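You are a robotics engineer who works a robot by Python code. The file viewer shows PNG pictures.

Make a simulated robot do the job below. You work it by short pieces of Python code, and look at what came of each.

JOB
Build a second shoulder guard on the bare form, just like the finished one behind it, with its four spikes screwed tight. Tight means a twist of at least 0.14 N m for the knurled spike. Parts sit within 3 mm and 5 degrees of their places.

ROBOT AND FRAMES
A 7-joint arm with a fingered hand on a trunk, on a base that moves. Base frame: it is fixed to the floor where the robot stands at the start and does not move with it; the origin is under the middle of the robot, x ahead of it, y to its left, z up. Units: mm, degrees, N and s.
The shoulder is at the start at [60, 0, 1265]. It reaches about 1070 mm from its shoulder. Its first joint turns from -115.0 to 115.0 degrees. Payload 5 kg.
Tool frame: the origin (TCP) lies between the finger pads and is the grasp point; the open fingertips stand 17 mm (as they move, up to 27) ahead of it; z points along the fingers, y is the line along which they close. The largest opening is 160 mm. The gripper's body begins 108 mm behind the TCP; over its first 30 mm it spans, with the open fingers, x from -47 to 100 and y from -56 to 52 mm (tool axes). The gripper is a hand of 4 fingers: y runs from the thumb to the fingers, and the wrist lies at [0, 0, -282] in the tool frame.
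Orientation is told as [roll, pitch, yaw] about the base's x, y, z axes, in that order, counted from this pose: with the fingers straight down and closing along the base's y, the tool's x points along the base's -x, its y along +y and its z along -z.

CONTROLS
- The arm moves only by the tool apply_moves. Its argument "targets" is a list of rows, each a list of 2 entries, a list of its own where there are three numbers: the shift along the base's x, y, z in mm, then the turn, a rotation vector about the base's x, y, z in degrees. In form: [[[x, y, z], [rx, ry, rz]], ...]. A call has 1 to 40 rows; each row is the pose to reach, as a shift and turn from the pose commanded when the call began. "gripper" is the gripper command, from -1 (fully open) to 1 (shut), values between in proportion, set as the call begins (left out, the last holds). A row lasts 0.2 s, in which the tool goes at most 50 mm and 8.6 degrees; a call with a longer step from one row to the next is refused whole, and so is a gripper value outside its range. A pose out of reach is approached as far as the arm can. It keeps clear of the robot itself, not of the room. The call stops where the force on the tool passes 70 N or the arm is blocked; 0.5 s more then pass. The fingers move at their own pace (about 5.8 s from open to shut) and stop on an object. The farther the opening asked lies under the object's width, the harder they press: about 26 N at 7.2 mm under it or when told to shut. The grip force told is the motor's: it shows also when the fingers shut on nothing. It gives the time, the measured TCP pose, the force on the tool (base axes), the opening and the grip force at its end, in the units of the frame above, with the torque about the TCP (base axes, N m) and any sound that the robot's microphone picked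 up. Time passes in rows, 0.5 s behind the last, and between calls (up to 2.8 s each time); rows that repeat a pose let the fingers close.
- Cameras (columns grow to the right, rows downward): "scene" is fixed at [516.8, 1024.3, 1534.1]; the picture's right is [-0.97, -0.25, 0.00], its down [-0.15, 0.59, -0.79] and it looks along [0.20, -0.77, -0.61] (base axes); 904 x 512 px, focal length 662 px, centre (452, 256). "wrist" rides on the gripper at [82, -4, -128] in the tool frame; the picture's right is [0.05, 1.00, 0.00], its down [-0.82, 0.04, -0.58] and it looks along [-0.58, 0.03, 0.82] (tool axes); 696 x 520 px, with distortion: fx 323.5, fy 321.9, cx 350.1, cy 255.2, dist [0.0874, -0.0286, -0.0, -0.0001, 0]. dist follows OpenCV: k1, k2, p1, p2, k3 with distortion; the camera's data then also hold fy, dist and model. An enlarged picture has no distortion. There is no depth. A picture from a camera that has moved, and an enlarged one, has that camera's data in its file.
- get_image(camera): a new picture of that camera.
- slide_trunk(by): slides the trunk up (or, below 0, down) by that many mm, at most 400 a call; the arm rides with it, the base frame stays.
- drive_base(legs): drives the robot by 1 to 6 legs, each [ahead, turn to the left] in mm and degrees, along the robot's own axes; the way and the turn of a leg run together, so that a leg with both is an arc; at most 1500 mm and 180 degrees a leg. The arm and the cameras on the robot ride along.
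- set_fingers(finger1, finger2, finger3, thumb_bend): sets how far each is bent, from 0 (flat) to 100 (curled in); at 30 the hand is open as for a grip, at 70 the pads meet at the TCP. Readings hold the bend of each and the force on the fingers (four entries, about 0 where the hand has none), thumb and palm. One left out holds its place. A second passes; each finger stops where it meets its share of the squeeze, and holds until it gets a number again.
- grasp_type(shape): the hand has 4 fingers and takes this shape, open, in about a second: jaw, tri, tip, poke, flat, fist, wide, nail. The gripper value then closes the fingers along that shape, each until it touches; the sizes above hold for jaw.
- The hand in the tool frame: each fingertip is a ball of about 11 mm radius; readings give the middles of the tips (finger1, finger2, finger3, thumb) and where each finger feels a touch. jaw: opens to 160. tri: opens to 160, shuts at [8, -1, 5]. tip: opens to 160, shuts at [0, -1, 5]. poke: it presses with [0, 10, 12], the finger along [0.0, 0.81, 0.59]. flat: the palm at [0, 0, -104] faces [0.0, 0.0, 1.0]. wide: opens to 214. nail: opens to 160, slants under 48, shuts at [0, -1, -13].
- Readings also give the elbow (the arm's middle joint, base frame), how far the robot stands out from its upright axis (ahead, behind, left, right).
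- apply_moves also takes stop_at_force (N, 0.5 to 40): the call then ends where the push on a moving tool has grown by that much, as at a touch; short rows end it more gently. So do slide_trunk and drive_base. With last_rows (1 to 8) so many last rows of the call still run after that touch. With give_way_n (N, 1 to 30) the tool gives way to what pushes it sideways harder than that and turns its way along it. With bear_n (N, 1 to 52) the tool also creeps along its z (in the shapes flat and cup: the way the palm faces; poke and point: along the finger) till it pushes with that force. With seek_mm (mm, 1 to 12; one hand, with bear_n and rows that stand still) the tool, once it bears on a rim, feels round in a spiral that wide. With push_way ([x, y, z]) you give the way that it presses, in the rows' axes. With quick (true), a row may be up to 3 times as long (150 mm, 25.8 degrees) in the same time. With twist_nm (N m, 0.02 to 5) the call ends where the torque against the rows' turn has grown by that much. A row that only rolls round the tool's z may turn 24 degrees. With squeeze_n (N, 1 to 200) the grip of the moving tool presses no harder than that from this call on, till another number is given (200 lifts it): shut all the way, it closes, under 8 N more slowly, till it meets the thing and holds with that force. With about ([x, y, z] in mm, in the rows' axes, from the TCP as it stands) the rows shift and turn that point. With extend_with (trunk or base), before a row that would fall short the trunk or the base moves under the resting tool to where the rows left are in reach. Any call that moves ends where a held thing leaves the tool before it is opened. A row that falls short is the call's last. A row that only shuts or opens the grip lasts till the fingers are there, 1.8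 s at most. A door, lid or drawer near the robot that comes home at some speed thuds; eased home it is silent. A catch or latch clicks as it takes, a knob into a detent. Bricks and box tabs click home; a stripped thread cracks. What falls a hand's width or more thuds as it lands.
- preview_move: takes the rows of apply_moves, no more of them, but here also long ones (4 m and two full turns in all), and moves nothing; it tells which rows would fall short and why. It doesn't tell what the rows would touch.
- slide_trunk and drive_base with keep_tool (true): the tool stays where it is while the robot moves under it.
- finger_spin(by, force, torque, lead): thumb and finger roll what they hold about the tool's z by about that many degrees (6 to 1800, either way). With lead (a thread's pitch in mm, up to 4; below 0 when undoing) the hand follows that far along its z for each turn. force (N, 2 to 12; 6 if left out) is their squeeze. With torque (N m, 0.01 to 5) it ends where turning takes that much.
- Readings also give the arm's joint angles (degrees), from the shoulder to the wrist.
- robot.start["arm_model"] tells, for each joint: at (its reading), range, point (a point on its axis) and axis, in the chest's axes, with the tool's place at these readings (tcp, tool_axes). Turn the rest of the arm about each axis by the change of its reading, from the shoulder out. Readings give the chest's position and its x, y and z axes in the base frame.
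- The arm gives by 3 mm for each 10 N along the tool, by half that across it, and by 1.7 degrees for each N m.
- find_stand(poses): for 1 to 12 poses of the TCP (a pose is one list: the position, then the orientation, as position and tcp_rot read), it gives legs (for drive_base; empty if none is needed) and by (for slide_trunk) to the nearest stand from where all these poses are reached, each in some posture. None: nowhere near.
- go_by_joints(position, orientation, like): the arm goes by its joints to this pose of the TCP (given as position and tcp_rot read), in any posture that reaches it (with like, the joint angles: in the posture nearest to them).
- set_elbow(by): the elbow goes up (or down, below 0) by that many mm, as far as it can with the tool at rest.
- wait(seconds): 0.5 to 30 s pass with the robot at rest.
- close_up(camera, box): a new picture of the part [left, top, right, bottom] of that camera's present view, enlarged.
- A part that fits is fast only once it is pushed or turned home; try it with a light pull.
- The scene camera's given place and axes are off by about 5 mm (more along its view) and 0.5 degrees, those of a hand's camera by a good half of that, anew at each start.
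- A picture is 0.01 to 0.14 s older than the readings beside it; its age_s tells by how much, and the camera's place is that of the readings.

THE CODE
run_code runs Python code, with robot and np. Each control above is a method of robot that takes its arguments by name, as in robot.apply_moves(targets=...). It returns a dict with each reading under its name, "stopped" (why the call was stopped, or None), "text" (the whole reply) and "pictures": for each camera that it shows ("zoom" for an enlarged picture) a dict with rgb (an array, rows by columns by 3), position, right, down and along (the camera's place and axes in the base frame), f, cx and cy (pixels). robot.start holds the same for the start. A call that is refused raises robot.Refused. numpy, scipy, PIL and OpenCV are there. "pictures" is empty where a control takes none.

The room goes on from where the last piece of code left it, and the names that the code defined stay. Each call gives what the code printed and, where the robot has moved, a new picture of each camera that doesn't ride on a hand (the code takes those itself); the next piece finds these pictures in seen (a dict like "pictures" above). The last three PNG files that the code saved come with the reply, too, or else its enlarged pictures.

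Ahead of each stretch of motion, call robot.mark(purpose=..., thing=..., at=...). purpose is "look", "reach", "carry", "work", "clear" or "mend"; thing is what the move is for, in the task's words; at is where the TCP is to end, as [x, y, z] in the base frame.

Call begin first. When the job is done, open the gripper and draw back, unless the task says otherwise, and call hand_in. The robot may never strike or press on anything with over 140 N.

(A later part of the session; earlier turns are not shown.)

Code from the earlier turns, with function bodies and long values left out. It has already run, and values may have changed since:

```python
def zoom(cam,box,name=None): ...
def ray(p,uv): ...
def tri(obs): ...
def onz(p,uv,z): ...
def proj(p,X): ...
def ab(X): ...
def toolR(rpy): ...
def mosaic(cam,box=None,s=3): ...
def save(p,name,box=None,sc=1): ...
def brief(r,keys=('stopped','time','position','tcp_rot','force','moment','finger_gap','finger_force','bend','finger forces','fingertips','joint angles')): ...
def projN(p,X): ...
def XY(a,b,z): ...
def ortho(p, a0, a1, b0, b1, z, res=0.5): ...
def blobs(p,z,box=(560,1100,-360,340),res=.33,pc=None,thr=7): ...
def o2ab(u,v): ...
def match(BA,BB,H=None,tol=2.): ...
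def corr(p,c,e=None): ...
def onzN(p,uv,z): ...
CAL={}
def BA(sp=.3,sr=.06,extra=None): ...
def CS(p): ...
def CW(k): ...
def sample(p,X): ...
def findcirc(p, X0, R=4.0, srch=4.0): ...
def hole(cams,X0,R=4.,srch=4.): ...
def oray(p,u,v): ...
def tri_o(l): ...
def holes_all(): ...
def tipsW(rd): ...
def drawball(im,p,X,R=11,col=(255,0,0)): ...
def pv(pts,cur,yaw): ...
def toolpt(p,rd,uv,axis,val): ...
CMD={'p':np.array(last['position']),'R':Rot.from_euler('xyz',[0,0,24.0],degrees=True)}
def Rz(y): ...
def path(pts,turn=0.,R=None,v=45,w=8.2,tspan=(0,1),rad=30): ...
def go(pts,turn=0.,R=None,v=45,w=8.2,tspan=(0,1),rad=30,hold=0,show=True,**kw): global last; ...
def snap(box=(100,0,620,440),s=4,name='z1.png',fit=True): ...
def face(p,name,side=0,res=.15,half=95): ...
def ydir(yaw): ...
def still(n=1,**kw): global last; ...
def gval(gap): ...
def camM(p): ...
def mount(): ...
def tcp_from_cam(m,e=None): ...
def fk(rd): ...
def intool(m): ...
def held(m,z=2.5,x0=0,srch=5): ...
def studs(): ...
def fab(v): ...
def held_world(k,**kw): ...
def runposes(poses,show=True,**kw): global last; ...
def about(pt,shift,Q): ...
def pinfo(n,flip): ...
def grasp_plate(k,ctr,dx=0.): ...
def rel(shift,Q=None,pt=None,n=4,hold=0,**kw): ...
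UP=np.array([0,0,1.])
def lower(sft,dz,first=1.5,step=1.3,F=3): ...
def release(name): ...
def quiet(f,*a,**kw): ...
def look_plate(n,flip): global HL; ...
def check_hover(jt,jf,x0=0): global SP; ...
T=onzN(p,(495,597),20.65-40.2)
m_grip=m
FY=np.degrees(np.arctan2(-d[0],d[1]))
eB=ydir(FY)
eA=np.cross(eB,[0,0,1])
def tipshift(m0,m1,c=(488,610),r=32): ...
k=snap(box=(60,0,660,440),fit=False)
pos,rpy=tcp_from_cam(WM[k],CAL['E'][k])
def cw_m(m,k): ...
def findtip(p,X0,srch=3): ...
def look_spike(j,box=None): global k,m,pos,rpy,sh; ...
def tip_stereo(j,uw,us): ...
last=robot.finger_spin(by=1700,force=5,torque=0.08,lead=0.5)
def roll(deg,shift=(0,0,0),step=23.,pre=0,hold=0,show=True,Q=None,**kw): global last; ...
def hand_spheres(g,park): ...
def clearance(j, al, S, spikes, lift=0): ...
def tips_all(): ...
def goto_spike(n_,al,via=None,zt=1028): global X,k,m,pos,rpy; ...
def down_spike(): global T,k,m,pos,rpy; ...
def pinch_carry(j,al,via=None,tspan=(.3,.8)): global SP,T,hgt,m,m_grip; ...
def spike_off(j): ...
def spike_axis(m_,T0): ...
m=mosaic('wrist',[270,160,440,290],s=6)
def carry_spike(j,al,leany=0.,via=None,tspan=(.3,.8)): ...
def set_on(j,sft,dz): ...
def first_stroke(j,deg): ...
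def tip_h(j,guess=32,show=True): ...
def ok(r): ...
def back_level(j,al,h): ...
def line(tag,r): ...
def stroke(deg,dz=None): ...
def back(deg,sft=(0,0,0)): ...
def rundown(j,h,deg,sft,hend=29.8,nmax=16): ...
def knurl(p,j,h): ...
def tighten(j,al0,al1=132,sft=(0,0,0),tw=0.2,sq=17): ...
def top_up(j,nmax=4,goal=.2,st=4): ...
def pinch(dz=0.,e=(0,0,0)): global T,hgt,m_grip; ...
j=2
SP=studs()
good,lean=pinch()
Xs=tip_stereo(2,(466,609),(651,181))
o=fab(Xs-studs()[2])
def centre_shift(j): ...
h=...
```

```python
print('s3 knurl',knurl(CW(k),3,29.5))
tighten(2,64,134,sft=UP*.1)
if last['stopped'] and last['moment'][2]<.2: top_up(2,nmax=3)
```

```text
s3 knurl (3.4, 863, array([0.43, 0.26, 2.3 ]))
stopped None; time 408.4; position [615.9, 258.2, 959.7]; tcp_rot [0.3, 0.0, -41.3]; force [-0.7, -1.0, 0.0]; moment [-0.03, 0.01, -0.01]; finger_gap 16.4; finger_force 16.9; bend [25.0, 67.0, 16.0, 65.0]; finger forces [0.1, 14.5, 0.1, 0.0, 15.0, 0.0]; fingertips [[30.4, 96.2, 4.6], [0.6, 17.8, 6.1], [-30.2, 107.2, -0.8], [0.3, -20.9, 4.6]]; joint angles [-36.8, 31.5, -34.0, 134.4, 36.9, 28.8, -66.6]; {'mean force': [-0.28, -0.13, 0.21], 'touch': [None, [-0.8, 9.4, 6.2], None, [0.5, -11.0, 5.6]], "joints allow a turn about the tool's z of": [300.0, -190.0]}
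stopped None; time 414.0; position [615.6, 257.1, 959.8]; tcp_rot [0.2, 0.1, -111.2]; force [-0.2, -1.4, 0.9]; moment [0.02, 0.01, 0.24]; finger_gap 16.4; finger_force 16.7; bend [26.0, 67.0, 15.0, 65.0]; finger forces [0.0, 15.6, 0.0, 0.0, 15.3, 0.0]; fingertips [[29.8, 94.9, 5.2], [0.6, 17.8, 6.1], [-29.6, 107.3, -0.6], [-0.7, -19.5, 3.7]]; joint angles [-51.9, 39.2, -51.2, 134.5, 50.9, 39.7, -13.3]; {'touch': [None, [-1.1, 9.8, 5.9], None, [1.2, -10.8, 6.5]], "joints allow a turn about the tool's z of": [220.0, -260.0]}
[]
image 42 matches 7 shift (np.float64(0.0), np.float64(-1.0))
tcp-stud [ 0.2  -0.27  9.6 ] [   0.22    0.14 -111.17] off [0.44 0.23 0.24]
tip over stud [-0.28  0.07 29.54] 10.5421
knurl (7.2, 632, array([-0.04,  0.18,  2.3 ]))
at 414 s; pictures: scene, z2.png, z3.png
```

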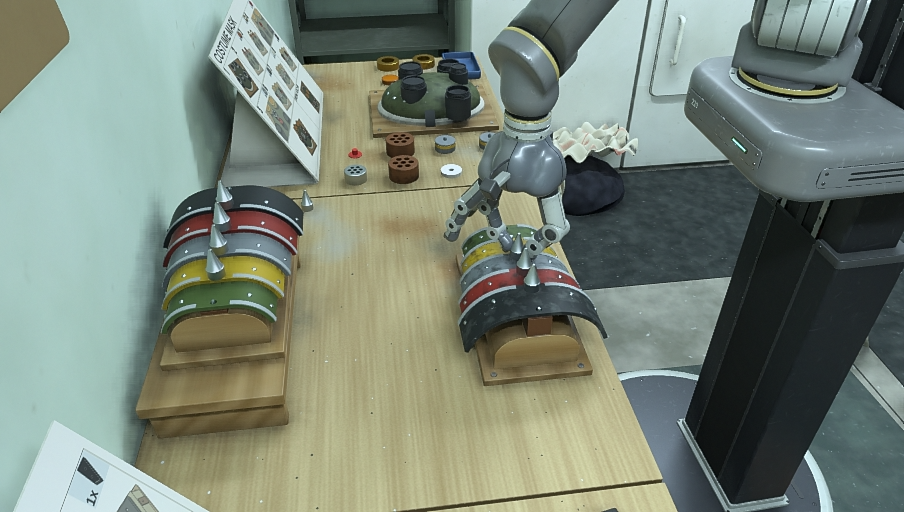

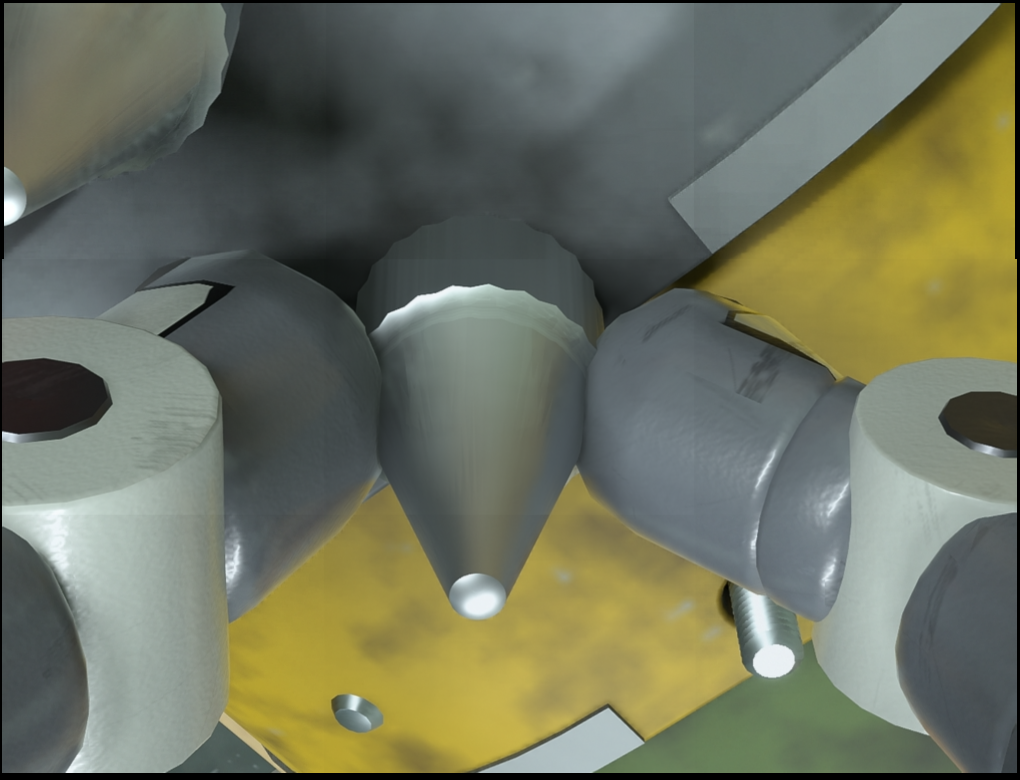

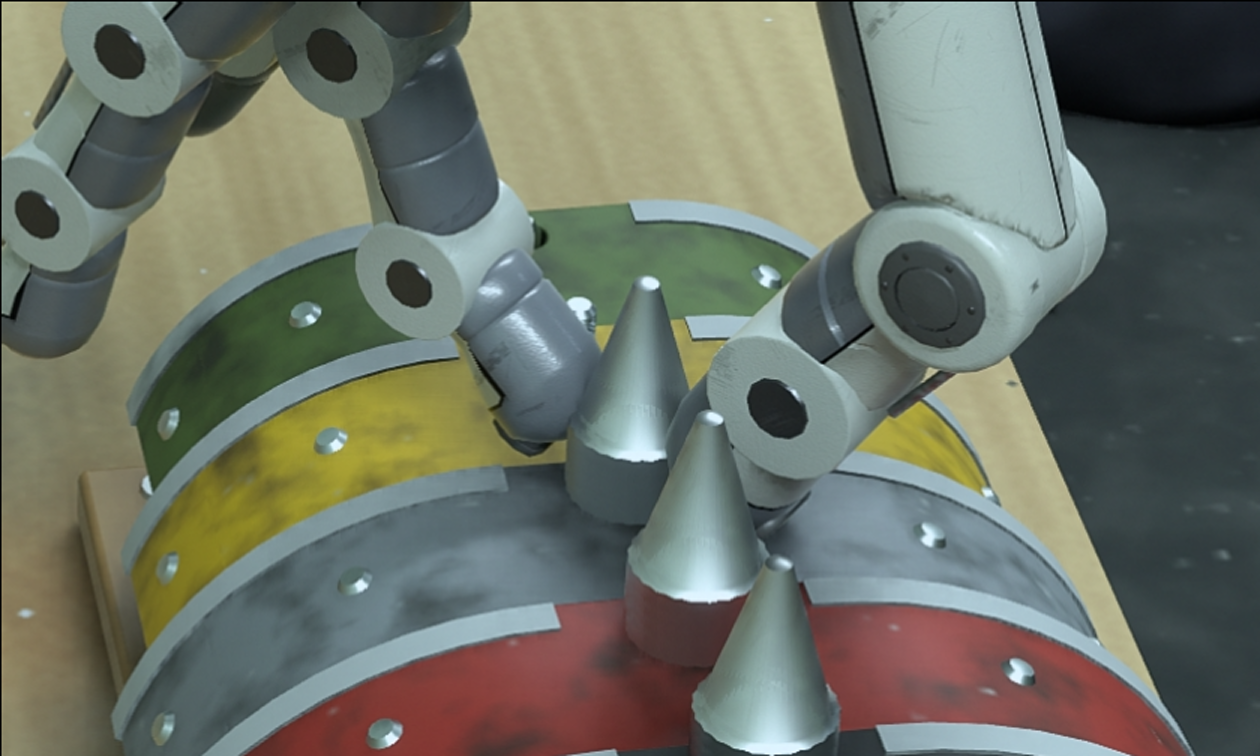

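```python
r=robot.wait(seconds=.5);line('hold',r);last=r
if r['moment'][2]>=.17:
    goto_spike('C',53,via=[XY(800.,-270.,1018.)],zt=1030)
```

```text
hold 414.5 None [615.6, 257.1, 959.8] [0.0, 0.0, -111.0] F [-0.4, -0.5, 0.3] Mz 0.19 gap 16.4 [0.1, 15.7, 0.0, 0.0, 15.2, 0.0] 
22 rows; aim [1031.81   94.72  916.  ] [  0.     0.   -30.99]
stopped None; time 420.9; position [1032.6, 95.4, 916.9]; tcp_rot [0.1, 0.2, -31.4]; force [0.6, -0.3, 0.7]; moment [0.01, -0.01, 0.0]; finger_gap 31.6; finger_force 0.2; bend [2.0, 62.0, 1.0, 62.0]; finger forces [0.0, 0.0, 0.0, 0.0, 0.1, 0.0]; fingertips [[31.0, 123.9, -13.7], [-0.8, 26.6, 5.6], [-30.2, 125.3, -14.7], [0.3, -27.0, 4.2]]; joint angles [10.5, 75.2, -30.8, 46.7, 12.0, 76.3, -91.0]; {"joints allow a turn about the tool's z of": [280.0, -90.0]}
image 43 matches 1 shift (np.float64(0.0), np.float64(0.0))
spike [1032.61   95.52  889.34] [1033.16   93.47  889.34] 7.3720946 tcp [1033.03   94.33  917.02] [  0.15   0.25 -31.41] off [ 1.22 -0.39  1.02]
at 421 s; pictures: scene, z1.png
```

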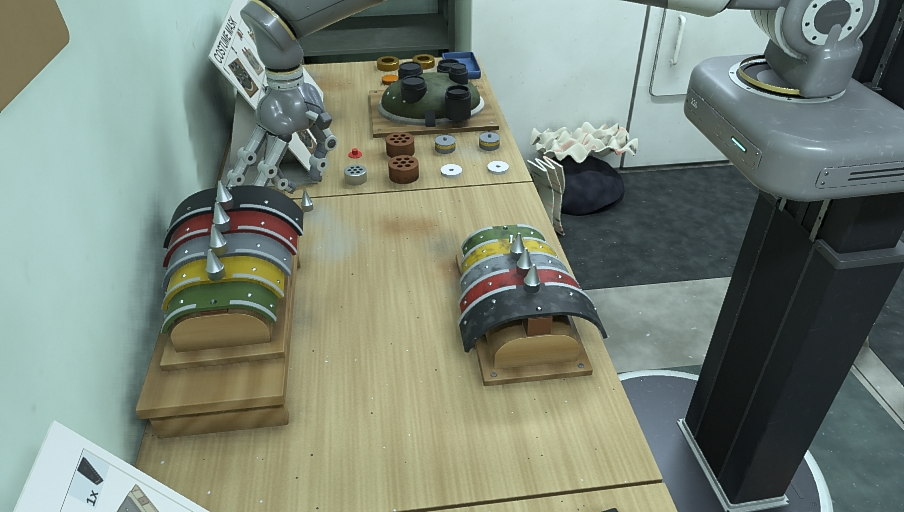

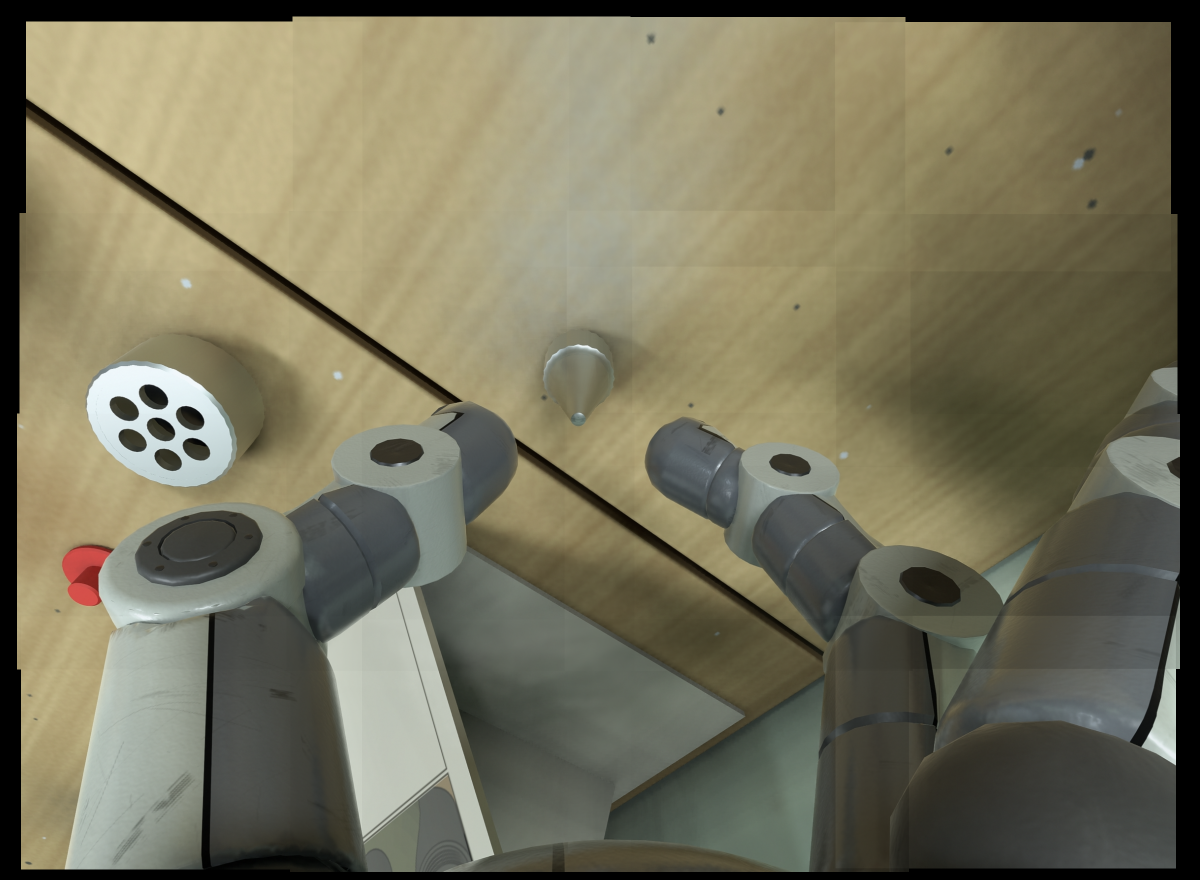

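```python
down_spike()
hgt=pos[2]-CAL['z'];print(*spike_axis(m,T))
```

```text
6 rows; aim [1031.27   93.91  868.32]
stopped None; time 422.5; position [1031.2, 94.4, 868.2]; tcp_rot [0.1, 0.1, -31.4]; force [-0.1, -0.5, 3.1]; moment [-0.03, 0.03, 0.0]; finger_gap 31.9; finger_force 0.1; bend [2.0, 62.0, 1.0, 62.0]; finger forces [0.0, 0.9, 0.0, 0.0, 1.2, 0.0]; fingertips [[31.0, 123.9, -13.7], [-0.8, 26.6, 5.6], [-30.2, 125.3, -14.7], [0.3, -27.0, 4.2]]; joint angles [11.5, 79.7, -29.4, 44.3, 13.1, 72.9, -89.4]; {'touch': [None, [-2.9, 25.6, 19.4], None, [-1.7, -31.6, 19.1]], "joints allow a turn about the tool's z of": [280.0, -90.0]}
image 44 matches 1 shift (np.float64(0.0), np.float64(0.0))
height 19.619367050893857 tip in tool [ -0.9    1.   -20.58] [  0.09   0.07 -31.44]
[ -0.9    1.   -20.58] [-1.    0.95  6.62] [-1.05  0.93 19.62] [ 0.  0. -1.]
at 423 s; pictures: scene, z2.png
```

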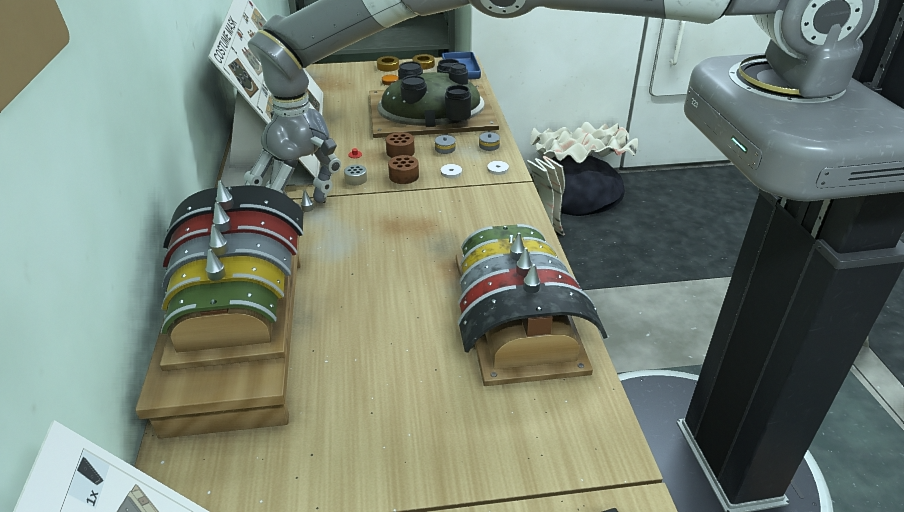

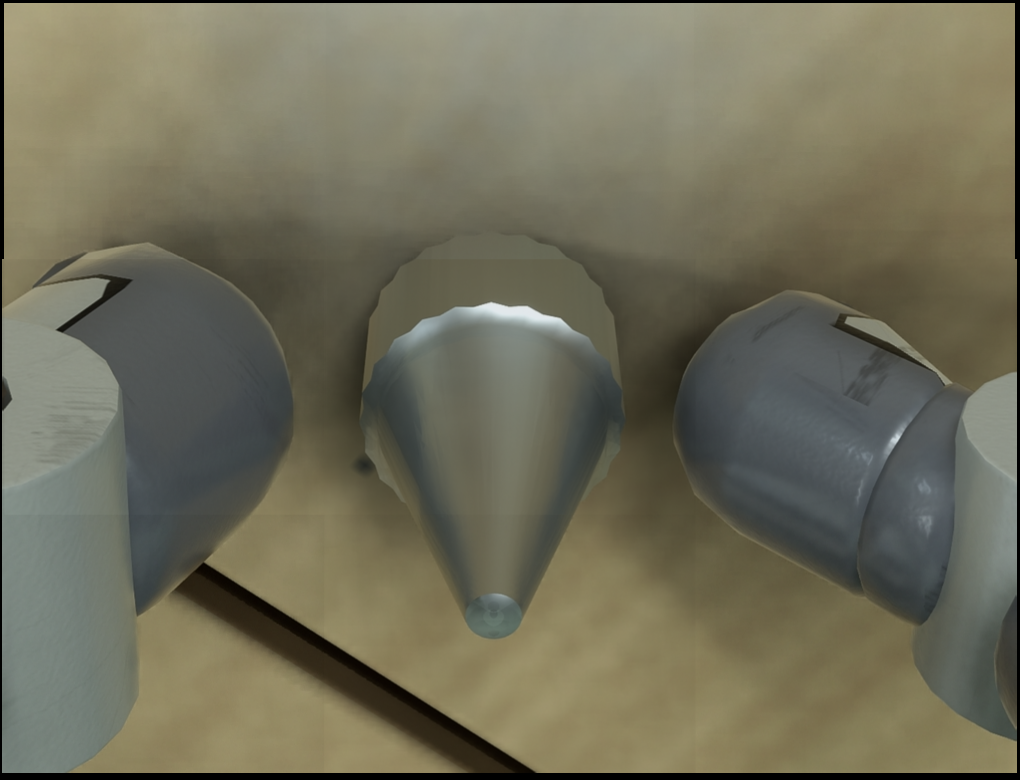

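```python
pos=pos-UP*.6
j=1;SP=studs();good,lean=pinch(dz=-.7,e=(-.2,.6,0))
if good:
    robot.mark(purpose='carry',thing='spike',at=[float(SP[j][0]),float(SP[j][1]),float(SP[j][2]+14)])
    carry_spike(1,53.5,leany=lean[1]*.85 if abs(lean[1])>1 else 0.,via=[XY(800.,-275.,1010.)])
```

```text
4 rows; aim [1031.76   94.32  869.02]
stopped None; time 424.2; position [1032.4, 94.9, 868.3]; tcp_rot [0.1, 0.1, -31.4]; force [-0.5, -0.1, 0.3]; moment [0.0, 0.04, 0.01]; finger_gap 19.2; finger_force 4.0; bend [10.0, 66.0, 18.0, 65.0]; finger forces [0.0, 3.2, 0.1, 0.0, 3.9, 0.0]; fingertips [[30.2, 114.7, -6.0], [0.5, 18.8, 5.4], [-29.4, 105.9, -1.8], [0.0, -22.2, 3.8]]; joint angles [11.5, 79.9, -29.4, 44.0, 13.0, 73.1, -89.3]; {'mean force': [-0.18, -0.32, 0.7], 'touch': [None, [0.7, 10.5, 6.1], None, [-1.2, -15.4, 7.7]], "joints allow a turn about the tool's z of": [280.0, -90.0]}
[ -0.3   -1.15 -20.48] [-0.25 -0.7   6.72] [-0.23 -0.48 19.72] lean [-0.11 -0.95]
26 rows; aim [632.1  217.12 971.49] [  0.     0.   -31.49]
stopped None; time 429.9; position [632.2, 218.4, 969.9]; tcp_rot [-0.1, 0.2, -31.9]; force [-0.4, -0.2, -0.5]; moment [0.01, -0.01, -0.02]; finger_gap 18.4; finger_force 4.3; bend [10.0, 66.0, 18.0, 65.0]; finger forces [0.0, 2.9, 0.0, 0.0, 2.8, 0.0]; fingertips [[30.2, 114.7, -6.0], [0.5, 18.8, 5.4], [-30.0, 105.8, -0.8], [0.1, -21.8, 4.7]]; joint angles [-27.1, 28.2, -30.7, 134.6, 27.6, 29.0, -74.4]; {'touch': [None, [0.7, 9.6, 6.4], None, [-0.8, -11.9, 6.3]], "joints allow a turn about the tool's z of": [310.0, -180.0]}
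image 45 matches 7 shift (np.float64(0.0), np.float64(1.0))
tcp-stud [ 1.34  0.52 27.01] [ -0.27   0.25 -31.95] off [ 1.03  0.97 -0.95]
[ -0.1   -0.3  -20.48] [-0.45 -0.3   6.72] [-0.62 -0.3  19.72] [ 0.01 -0.   -1.  ]
tip [ 1.28  0.25 47.49] rim [ 1.31 -0.01 20.29] base [ 1.33 -0.14  7.29]
at 430 s; pictures: scene, z2.png, z3.png, z1.png
```

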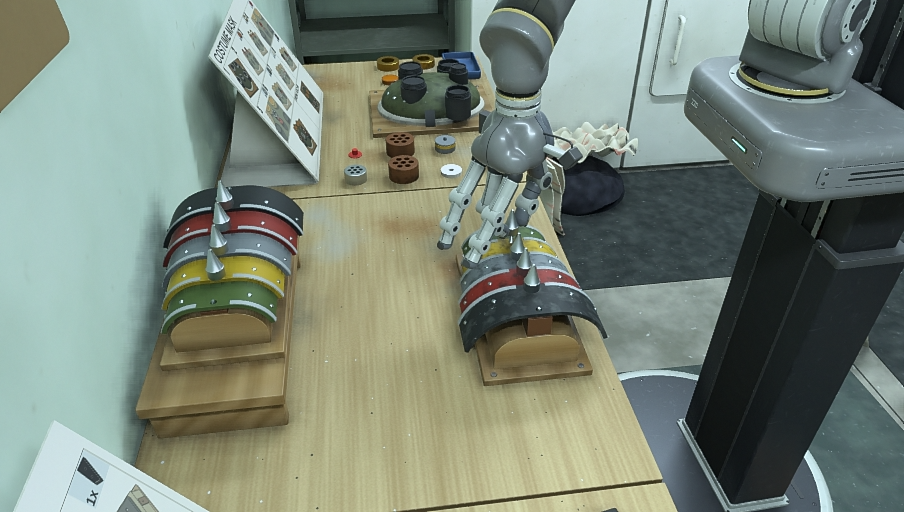

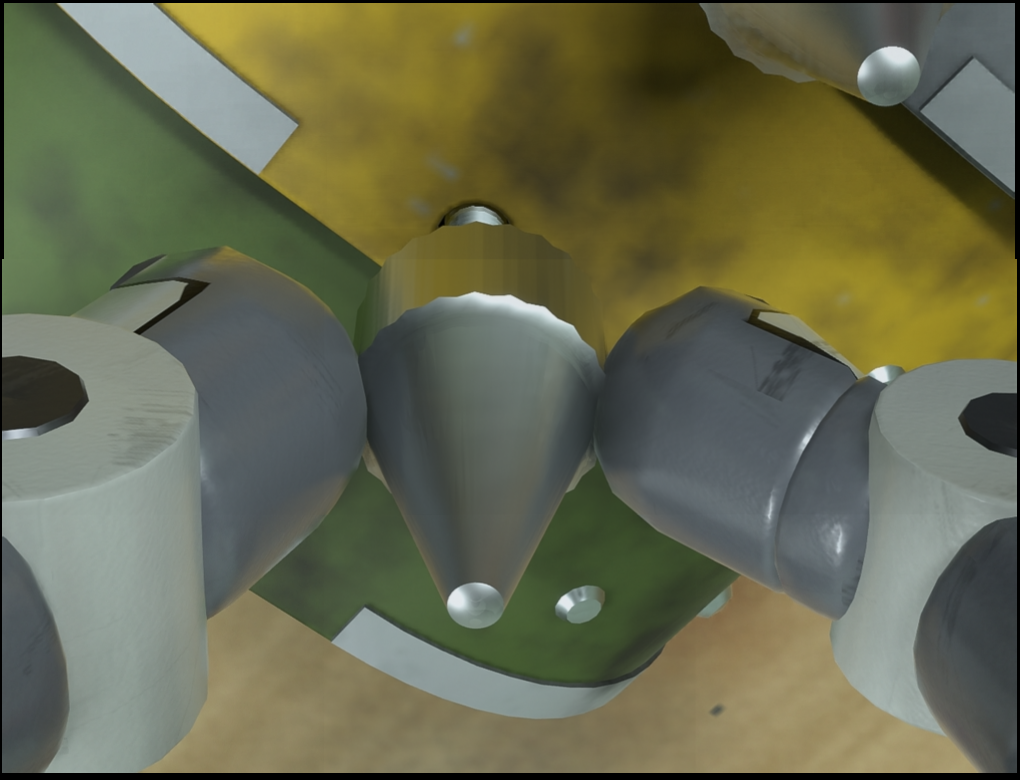

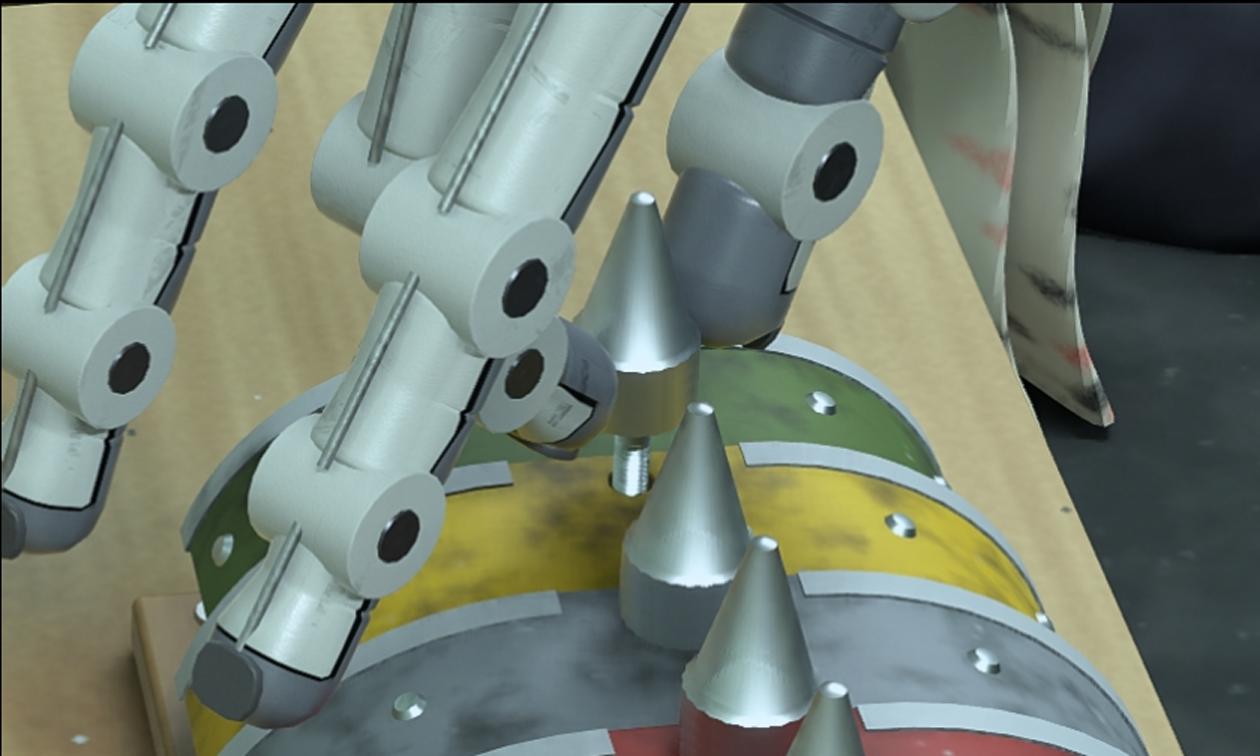

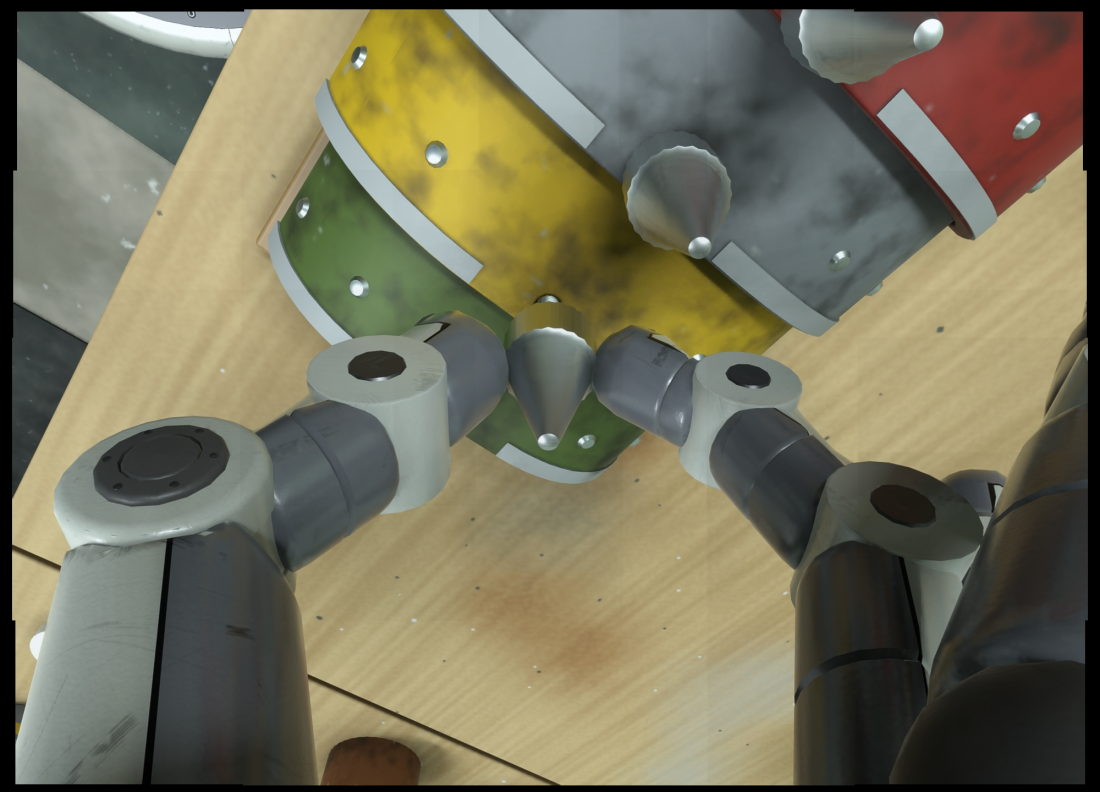

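```python
Xs=tip_stereo(1,(475,605),(642,199));o=fab(Xs-studs()[1])
set_on(1,-eA*((o[0]+1.33)/2+.1)-eB*(o[1]-.39-.14)/2,(o[2]+47.5)/2-33.1)
h=tip_h(1,33.6)
```

```text
tip [ 1.16  0.17 46.94] [0.5, 0.5]
12 rows; aim [630.79 216.78 957.37]
stopped None; time 432.7; position [630.6, 218.7, 957.4]; tcp_rot [-0.1, 0.2, -31.9]; force [0.5, 0.3, 0.0]; moment [-0.02, 0.0, 0.05]; finger_gap 18.0; finger_force 3.8; bend [10.0, 66.0, 18.0, 65.0]; finger forces [0.0, 2.8, 0.1, 0.1, 2.8, 0.1]; fingertips [[30.2, 114.7, -6.0], [-0.3, 19.0, 7.0], [-30.0, 105.8, -0.8], [0.1, -21.8, 4.7]]; joint angles [-24.9, 29.8, -28.1, 134.7, 30.3, 26.7, -75.8]; {'touch': [None, [1.6, 9.2, 6.9], None, [-1.0, -12.6, 5.8]], "joints allow a turn about the tool's z of": [300.0, -180.0]}
image 46 matches 4 shift (np.float64(0.0), np.float64(0.0))
tcp-stud [ 0.04  0.88 13.66] [ -0.19   0.24 -31.93] off [ 1.01  1.15 -0.16]
[ -0.15  -0.2  -20.48] [-0.6  -0.15  6.72] [-0.82 -0.13 19.72] [ 0.02 -0.   -1.  ]
tip [ 0.07  0.62 34.14] base [ 0.32  0.18 -6.06]
tip over stud [ 0.08 -0.02 33.44] 8.854652
at 433 s; pictures: scene, z2.png, z3.png
```

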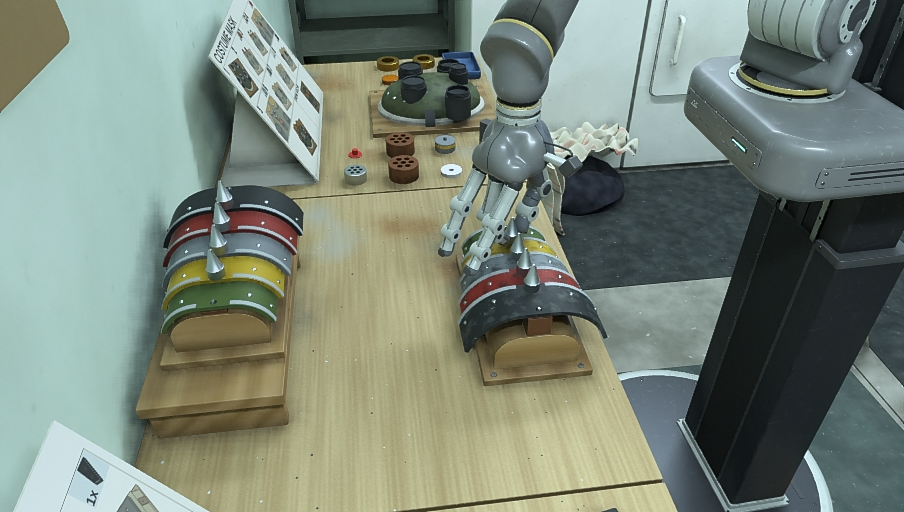

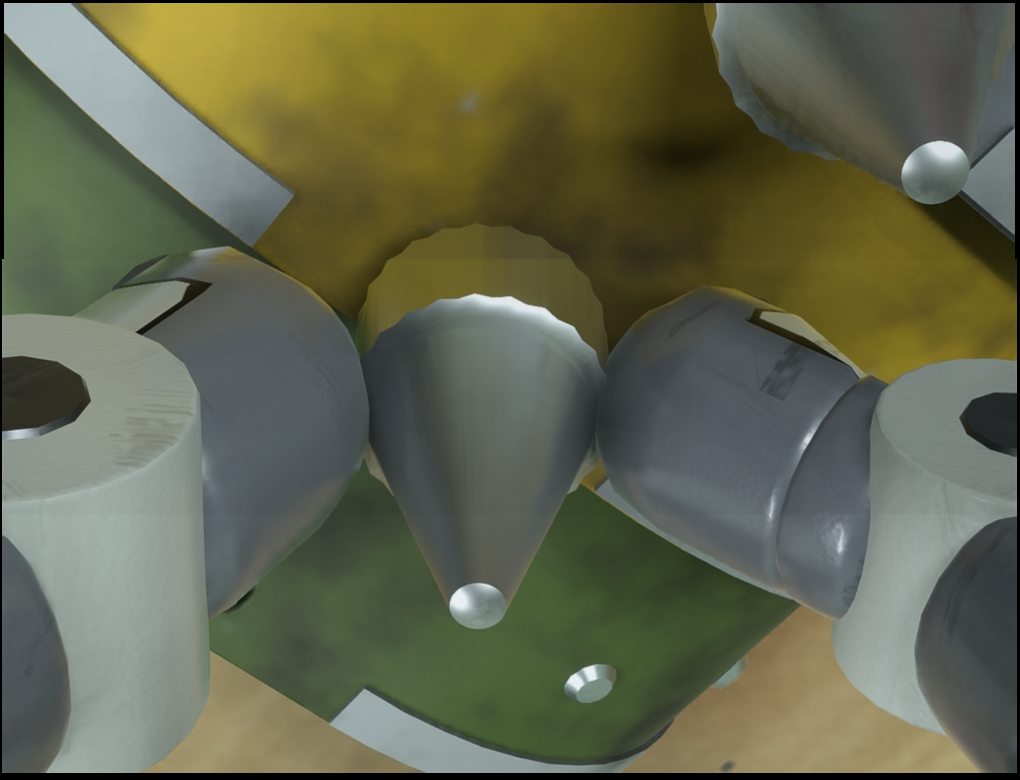

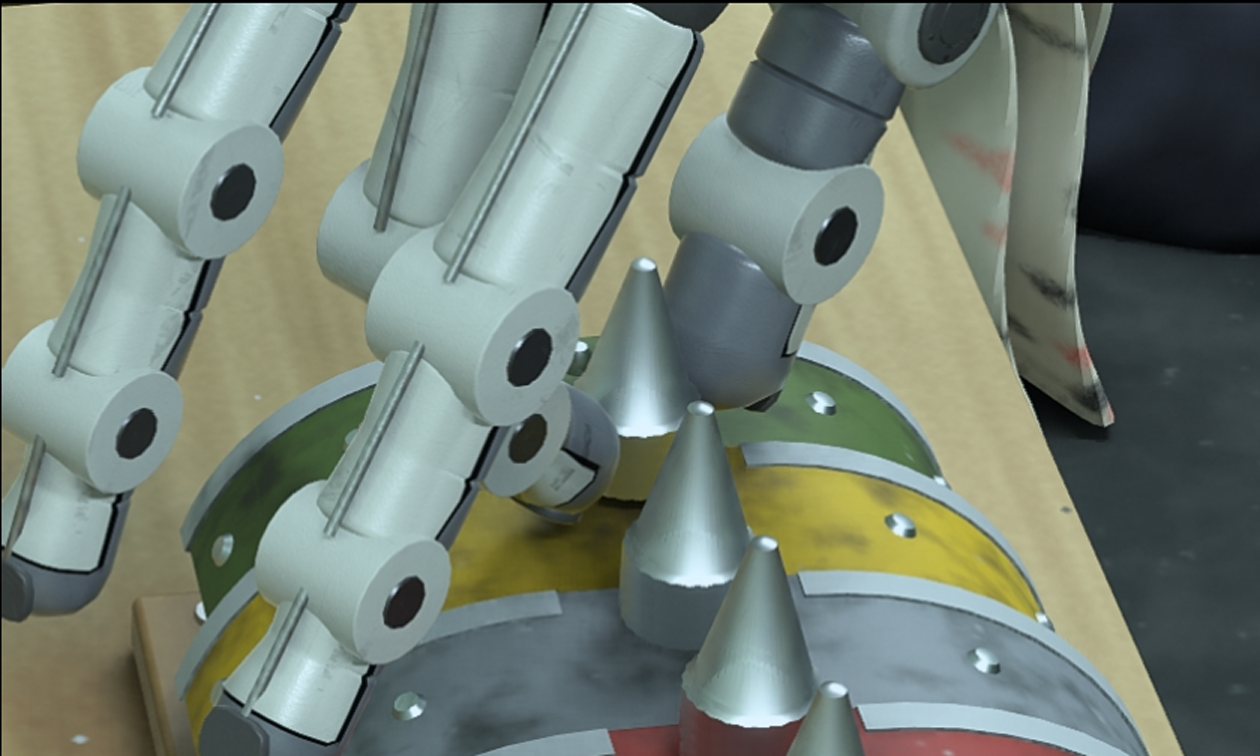

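```python
h0=h
robot.mark(purpose='work',thing='spike',at=[float(x) for x in studs()[1]+UP*10])
r=rel(-UP*.6,Rz(-81),studs()[1]-(pos-CMD['p']),n=10,twist_nm=0.12);look_spike(1)
h=tip_h(1,33.3)
if h<h0-.08 and ok(last): h=rundown(1,h,82,centre_shift(1),hend=29.35,nmax=17)
```

```text
10 rows; aim [631.86 216.36 956.77]
stopped None; time 435.2; position [631.4, 217.3, 955.9]; tcp_rot [-0.2, -0.1, -113.0]; force [0.0, -0.2, 2.0]; moment [0.01, -0.01, 0.04]; finger_gap 16.6; finger_force 0.3; bend [6.0, 66.0, 7.0, 66.0]; finger forces [0.0, 1.8, 0.0, 0.0, 1.8, 0.0]; fingertips [[30.0, 119.4, -8.6], [-0.3, 19.0, 7.0], [-29.6, 119.1, -9.9], [0.1, -21.8, 4.7]]; joint angles [-42.3, 37.6, -47.6, 134.7, 49.2, 37.0, -15.6]; {'touch': [None, [-0.9, 10.2, 6.5], None, [1.1, -11.1, 5.8]], "joints allow a turn about the tool's z of": [220.0, -260.0]}
image 47 matches 13 shift (np.float64(0.0), np.float64(0.0))
tcp-stud [ 0.46  0.63 13.06] [  -0.02   -0.01 -113.04] off [ 0.4   1.51 -0.29]
tip over stud [-0.01  0.   33.33] 9.553645
turn 439.4 None [631.5, 216.7, 956.7] [-0.1, -0.1, -113.1] F [-1.9, -1.0, 0.2] Mz 0.05 gap 16.8 [0.1, 5.8, 0.0, 0.0, 6.3, 0.0] 
   height 33.10
turn 443.5 None [630.6, 216.6, 955.3] [0.2, 0.0, -113.1] F [-0.1, -0.7, 0.3] Mz 0.04 gap 18.0 [0.1, 5.8, 0.0, 0.0, 6.1, 0.0] 
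   height 32.93
turn 448.1 None [631.0, 217.0, 955.4] [-0.2, 0.0, -113.0] F [-1.5, -0.3, -0.2] Mz 0.02 gap 17.5 [0.0, 5.9, 0.0, 0.0, 7.0, 0.0] 
   height 32.69
turn 452.6 None [632.4, 216.2, 956.0] [-0.1, -0.1, -112.9] F [-0.5, -1.2, 0.3] Mz 0.02 gap 18.4 [0.0, 5.6, 0.1, 0.1, 5.9, 0.0] 
   height 32.45
turn 456.9 None [632.0, 215.8, 956.1] [0.3, 0.0, -113.1] F [-2.4, -3.0, 0.8] Mz 0.01 gap 19.2 [0.1, 5.9, 0.0, 0.1, 6.3, 0.0] 
   height 32.21
turn 461.2 None [630.9, 216.2, 955.6] [0.2, 0.2, -112.9] F [-1.1, -0.5, -0.3] Mz 0.02 gap 19.9 [0.0, 4.7, 0.0, 0.1, 4.6, 0.0] 
   height 32.04
turn 465.4 None [630.2, 216.2, 956.2] [-0.2, 0.0, -113.0] F [-0.5, -1.4, -0.1] Mz 0.02 gap 17.4 [0.1, 5.4, 0.0, 0.0, 5.6, 0.0] 
   height 31.80
turn 469.7 None [630.7, 216.1, 955.9] [0.1, 0.3, -113.3] F [-0.9, 0.4, -0.1] Mz 0.02 gap 18.6 [0.0, 5.2, 0.0, 0.0, 6.3, 0.0] 
   height 31.59
turn 474.1 None [631.6, 214.9, 955.8] [0.0, 0.2, -113.2] F [-0.6, -0.3, 0.6] Mz 0.04 gap 18.6 [0.0, 5.8, 0.0, 0.0, 6.4, 0.0] 
   height 31.38
turn 478.5 None [631.6, 216.6, 955.4] [0.2, 0.2, -113.2] F [-2.2, -1.5, 0.9] Mz 0.0 gap 19.2 [0.0, 4.3, 0.0, 0.1, 6.3, 0.0] 
   height 31.21
turn 483.0 None [631.8, 216.3, 955.4] [-0.2, 0.2, -113.3] F [-3.0, 0.7, 1.7] Mz 0.04 gap 17.3 [0.0, 5.2, 0.0, 0.1, 8.7, 0.1] 
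   height 30.94
turn 487.4 None [631.6, 216.6, 954.3] [0.2, 0.2, -113.1] F [-1.1, -0.7, -0.1] Mz 0.05 gap 17.7 [0.1, 5.7, 0.0, 0.1, 6.6, 0.0] 
   height 30.69
turn 491.7 None [631.5, 216.4, 955.2] [0.0, 0.2, -112.8] F [-0.6, -1.5, 0.0] Mz 0.04 gap 19.0 [0.1, 6.2, 0.1, 0.0, 5.8, 0.1] 
   height 30.46
turn 496.2 None [631.1, 216.0, 954.8] [0.1, 0.0, -113.4] F [-3.0, -2.2, -1.3] Mz 0.0 gap 18.7 [0.0, 5.1, 0.1, 0.0, 6.9, 0.1] 
   height 30.26
turn 500.6 None [630.6, 215.7, 954.7] [0.1, 0.2, -113.0] F [-1.7, -1.7, 0.1] Mz 0.0 gap 18.2 [0.0, 5.0, 0.1, 0.1, 5.8, 0.0] 
   height 30.01
turn 505.0 None [631.4, 215.6, 954.8] [0.2, 0.2, -113.1] F [-1.0, 0.2, -0.2] Mz 0.01 gap 17.8 [0.1, 5.3, 0.0, 0.0, 6.6, 0.0] 
   height 29.81
turn 509.7 None [631.4, 217.4, 954.4] [-0.1, 0.2, -113.2] F [-0.5, 0.1, -0.7] Mz 0.0 gap 18.2 [0.0, 5.3, 0.0, 0.1, 6.3, 0.1] 
   height 29.57
image 48 matches 10 shift (np.float64(-1.0), np.float64(0.0))
tcp-stud [ 0.16  0.13 10.76] [   0.02    0.19 -113.27] off [0.42 1.39 0.21]
at 510 s; pictures: scene, z2.png, z3.png
```

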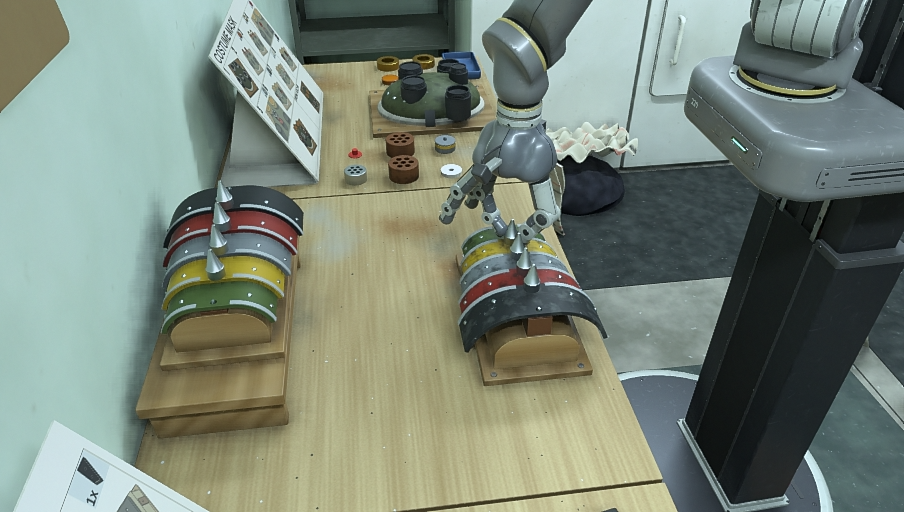

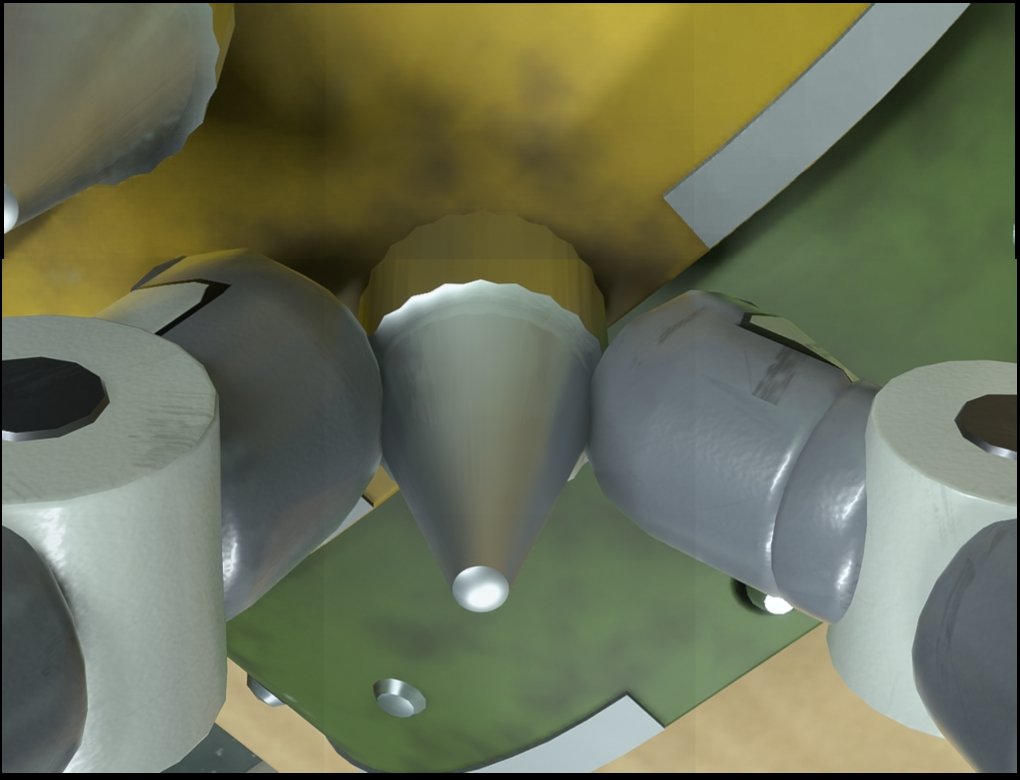

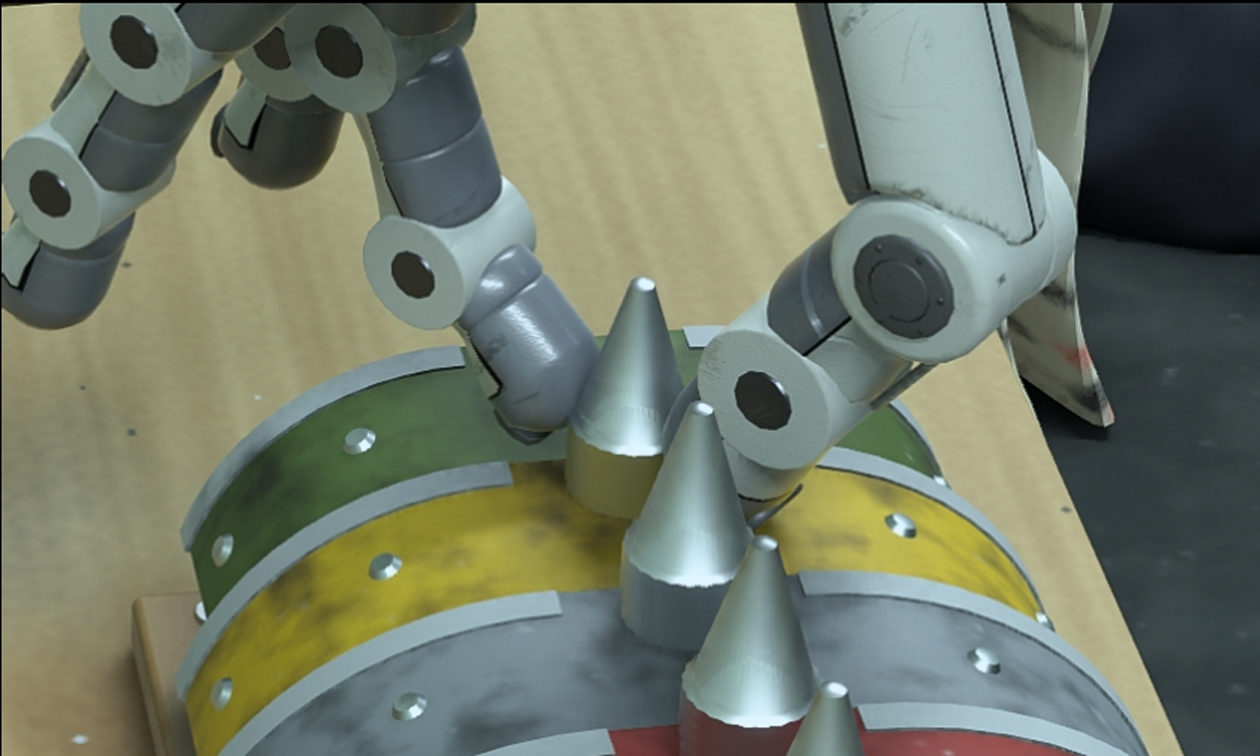

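```python
print('s2 knurl',knurl(CW(k),2,29.5))
tighten(1,63,135,sft=-UP*.9)
if last['stopped'] and last['moment'][2]<.2 and FY-last['tcp_rot'][2]<129: top_up(1,nmax=2)
```

```text
s2 knurl (7.9, 713, array([0.08, 0.07, 2.3 ]))
stopped None; time 514.1; position [632.4, 217.8, 952.8]; tcp_rot [0.2, 0.1, -40.9]; force [-0.3, 0.0, -0.3]; moment [0.01, 0.01, -0.01]; finger_gap 17.5; finger_force 16.7; bend [26.0, 67.0, 18.0, 65.0]; finger forces [0.1, 13.9, 0.0, 0.0, 14.5, 0.1]; fingertips [[30.7, 95.1, 3.6], [-0.1, 18.5, 6.4], [-29.6, 103.2, 2.0], [0.0, -21.2, 2.9]]; joint angles [-27.2, 31.4, -30.9, 134.8, 36.4, 27.0, -72.7]; {'mean force': [-0.19, -0.47, 0.08], 'touch': [None, [1.4, 10.4, 5.7], None, [-1.3, -11.4, 6.6]], "joints allow a turn about the tool's z of": [300.0, -190.0]}
stopped None; time 519.3; position [632.0, 218.1, 952.8]; tcp_rot [0.1, 0.1, -112.6]; force [-1.5, -1.3, -0.7]; moment [0.02, 0.04, 0.07]; finger_gap 17.5; finger_force 16.4; bend [27.0, 67.0, 18.0, 65.0]; finger forces [0.1, 13.0, 0.0, 0.0, 13.5, 0.0]; fingertips [[29.9, 94.7, 3.7], [-0.9, 17.2, 5.5], [-29.6, 103.2, 2.0], [0.1, -19.9, 3.2]]; joint angles [-43.2, 38.9, -48.6, 134.9, 51.8, 37.7, -18.4]; {'touch': [None, [1.1, 10.5, 5.9], None, [-1.6, -11.0, 5.8]], "joints allow a turn about the tool's z of": [220.0, -260.0]}
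[]
image 49 matches 9 shift (np.float64(0.0), np.float64(0.0))
tcp-stud [0.46 0.3  9.19] [   0.09    0.03 -112.57] off [ 0.63  1.65 -0.36]
tip over stud [ 0.04 -0.01 29.43] 9.988364
knurl (8.8, 706, array([0.24, 0.06, 2.3 ]))
at 519 s; pictures: scene, z2.png, z3.png
```

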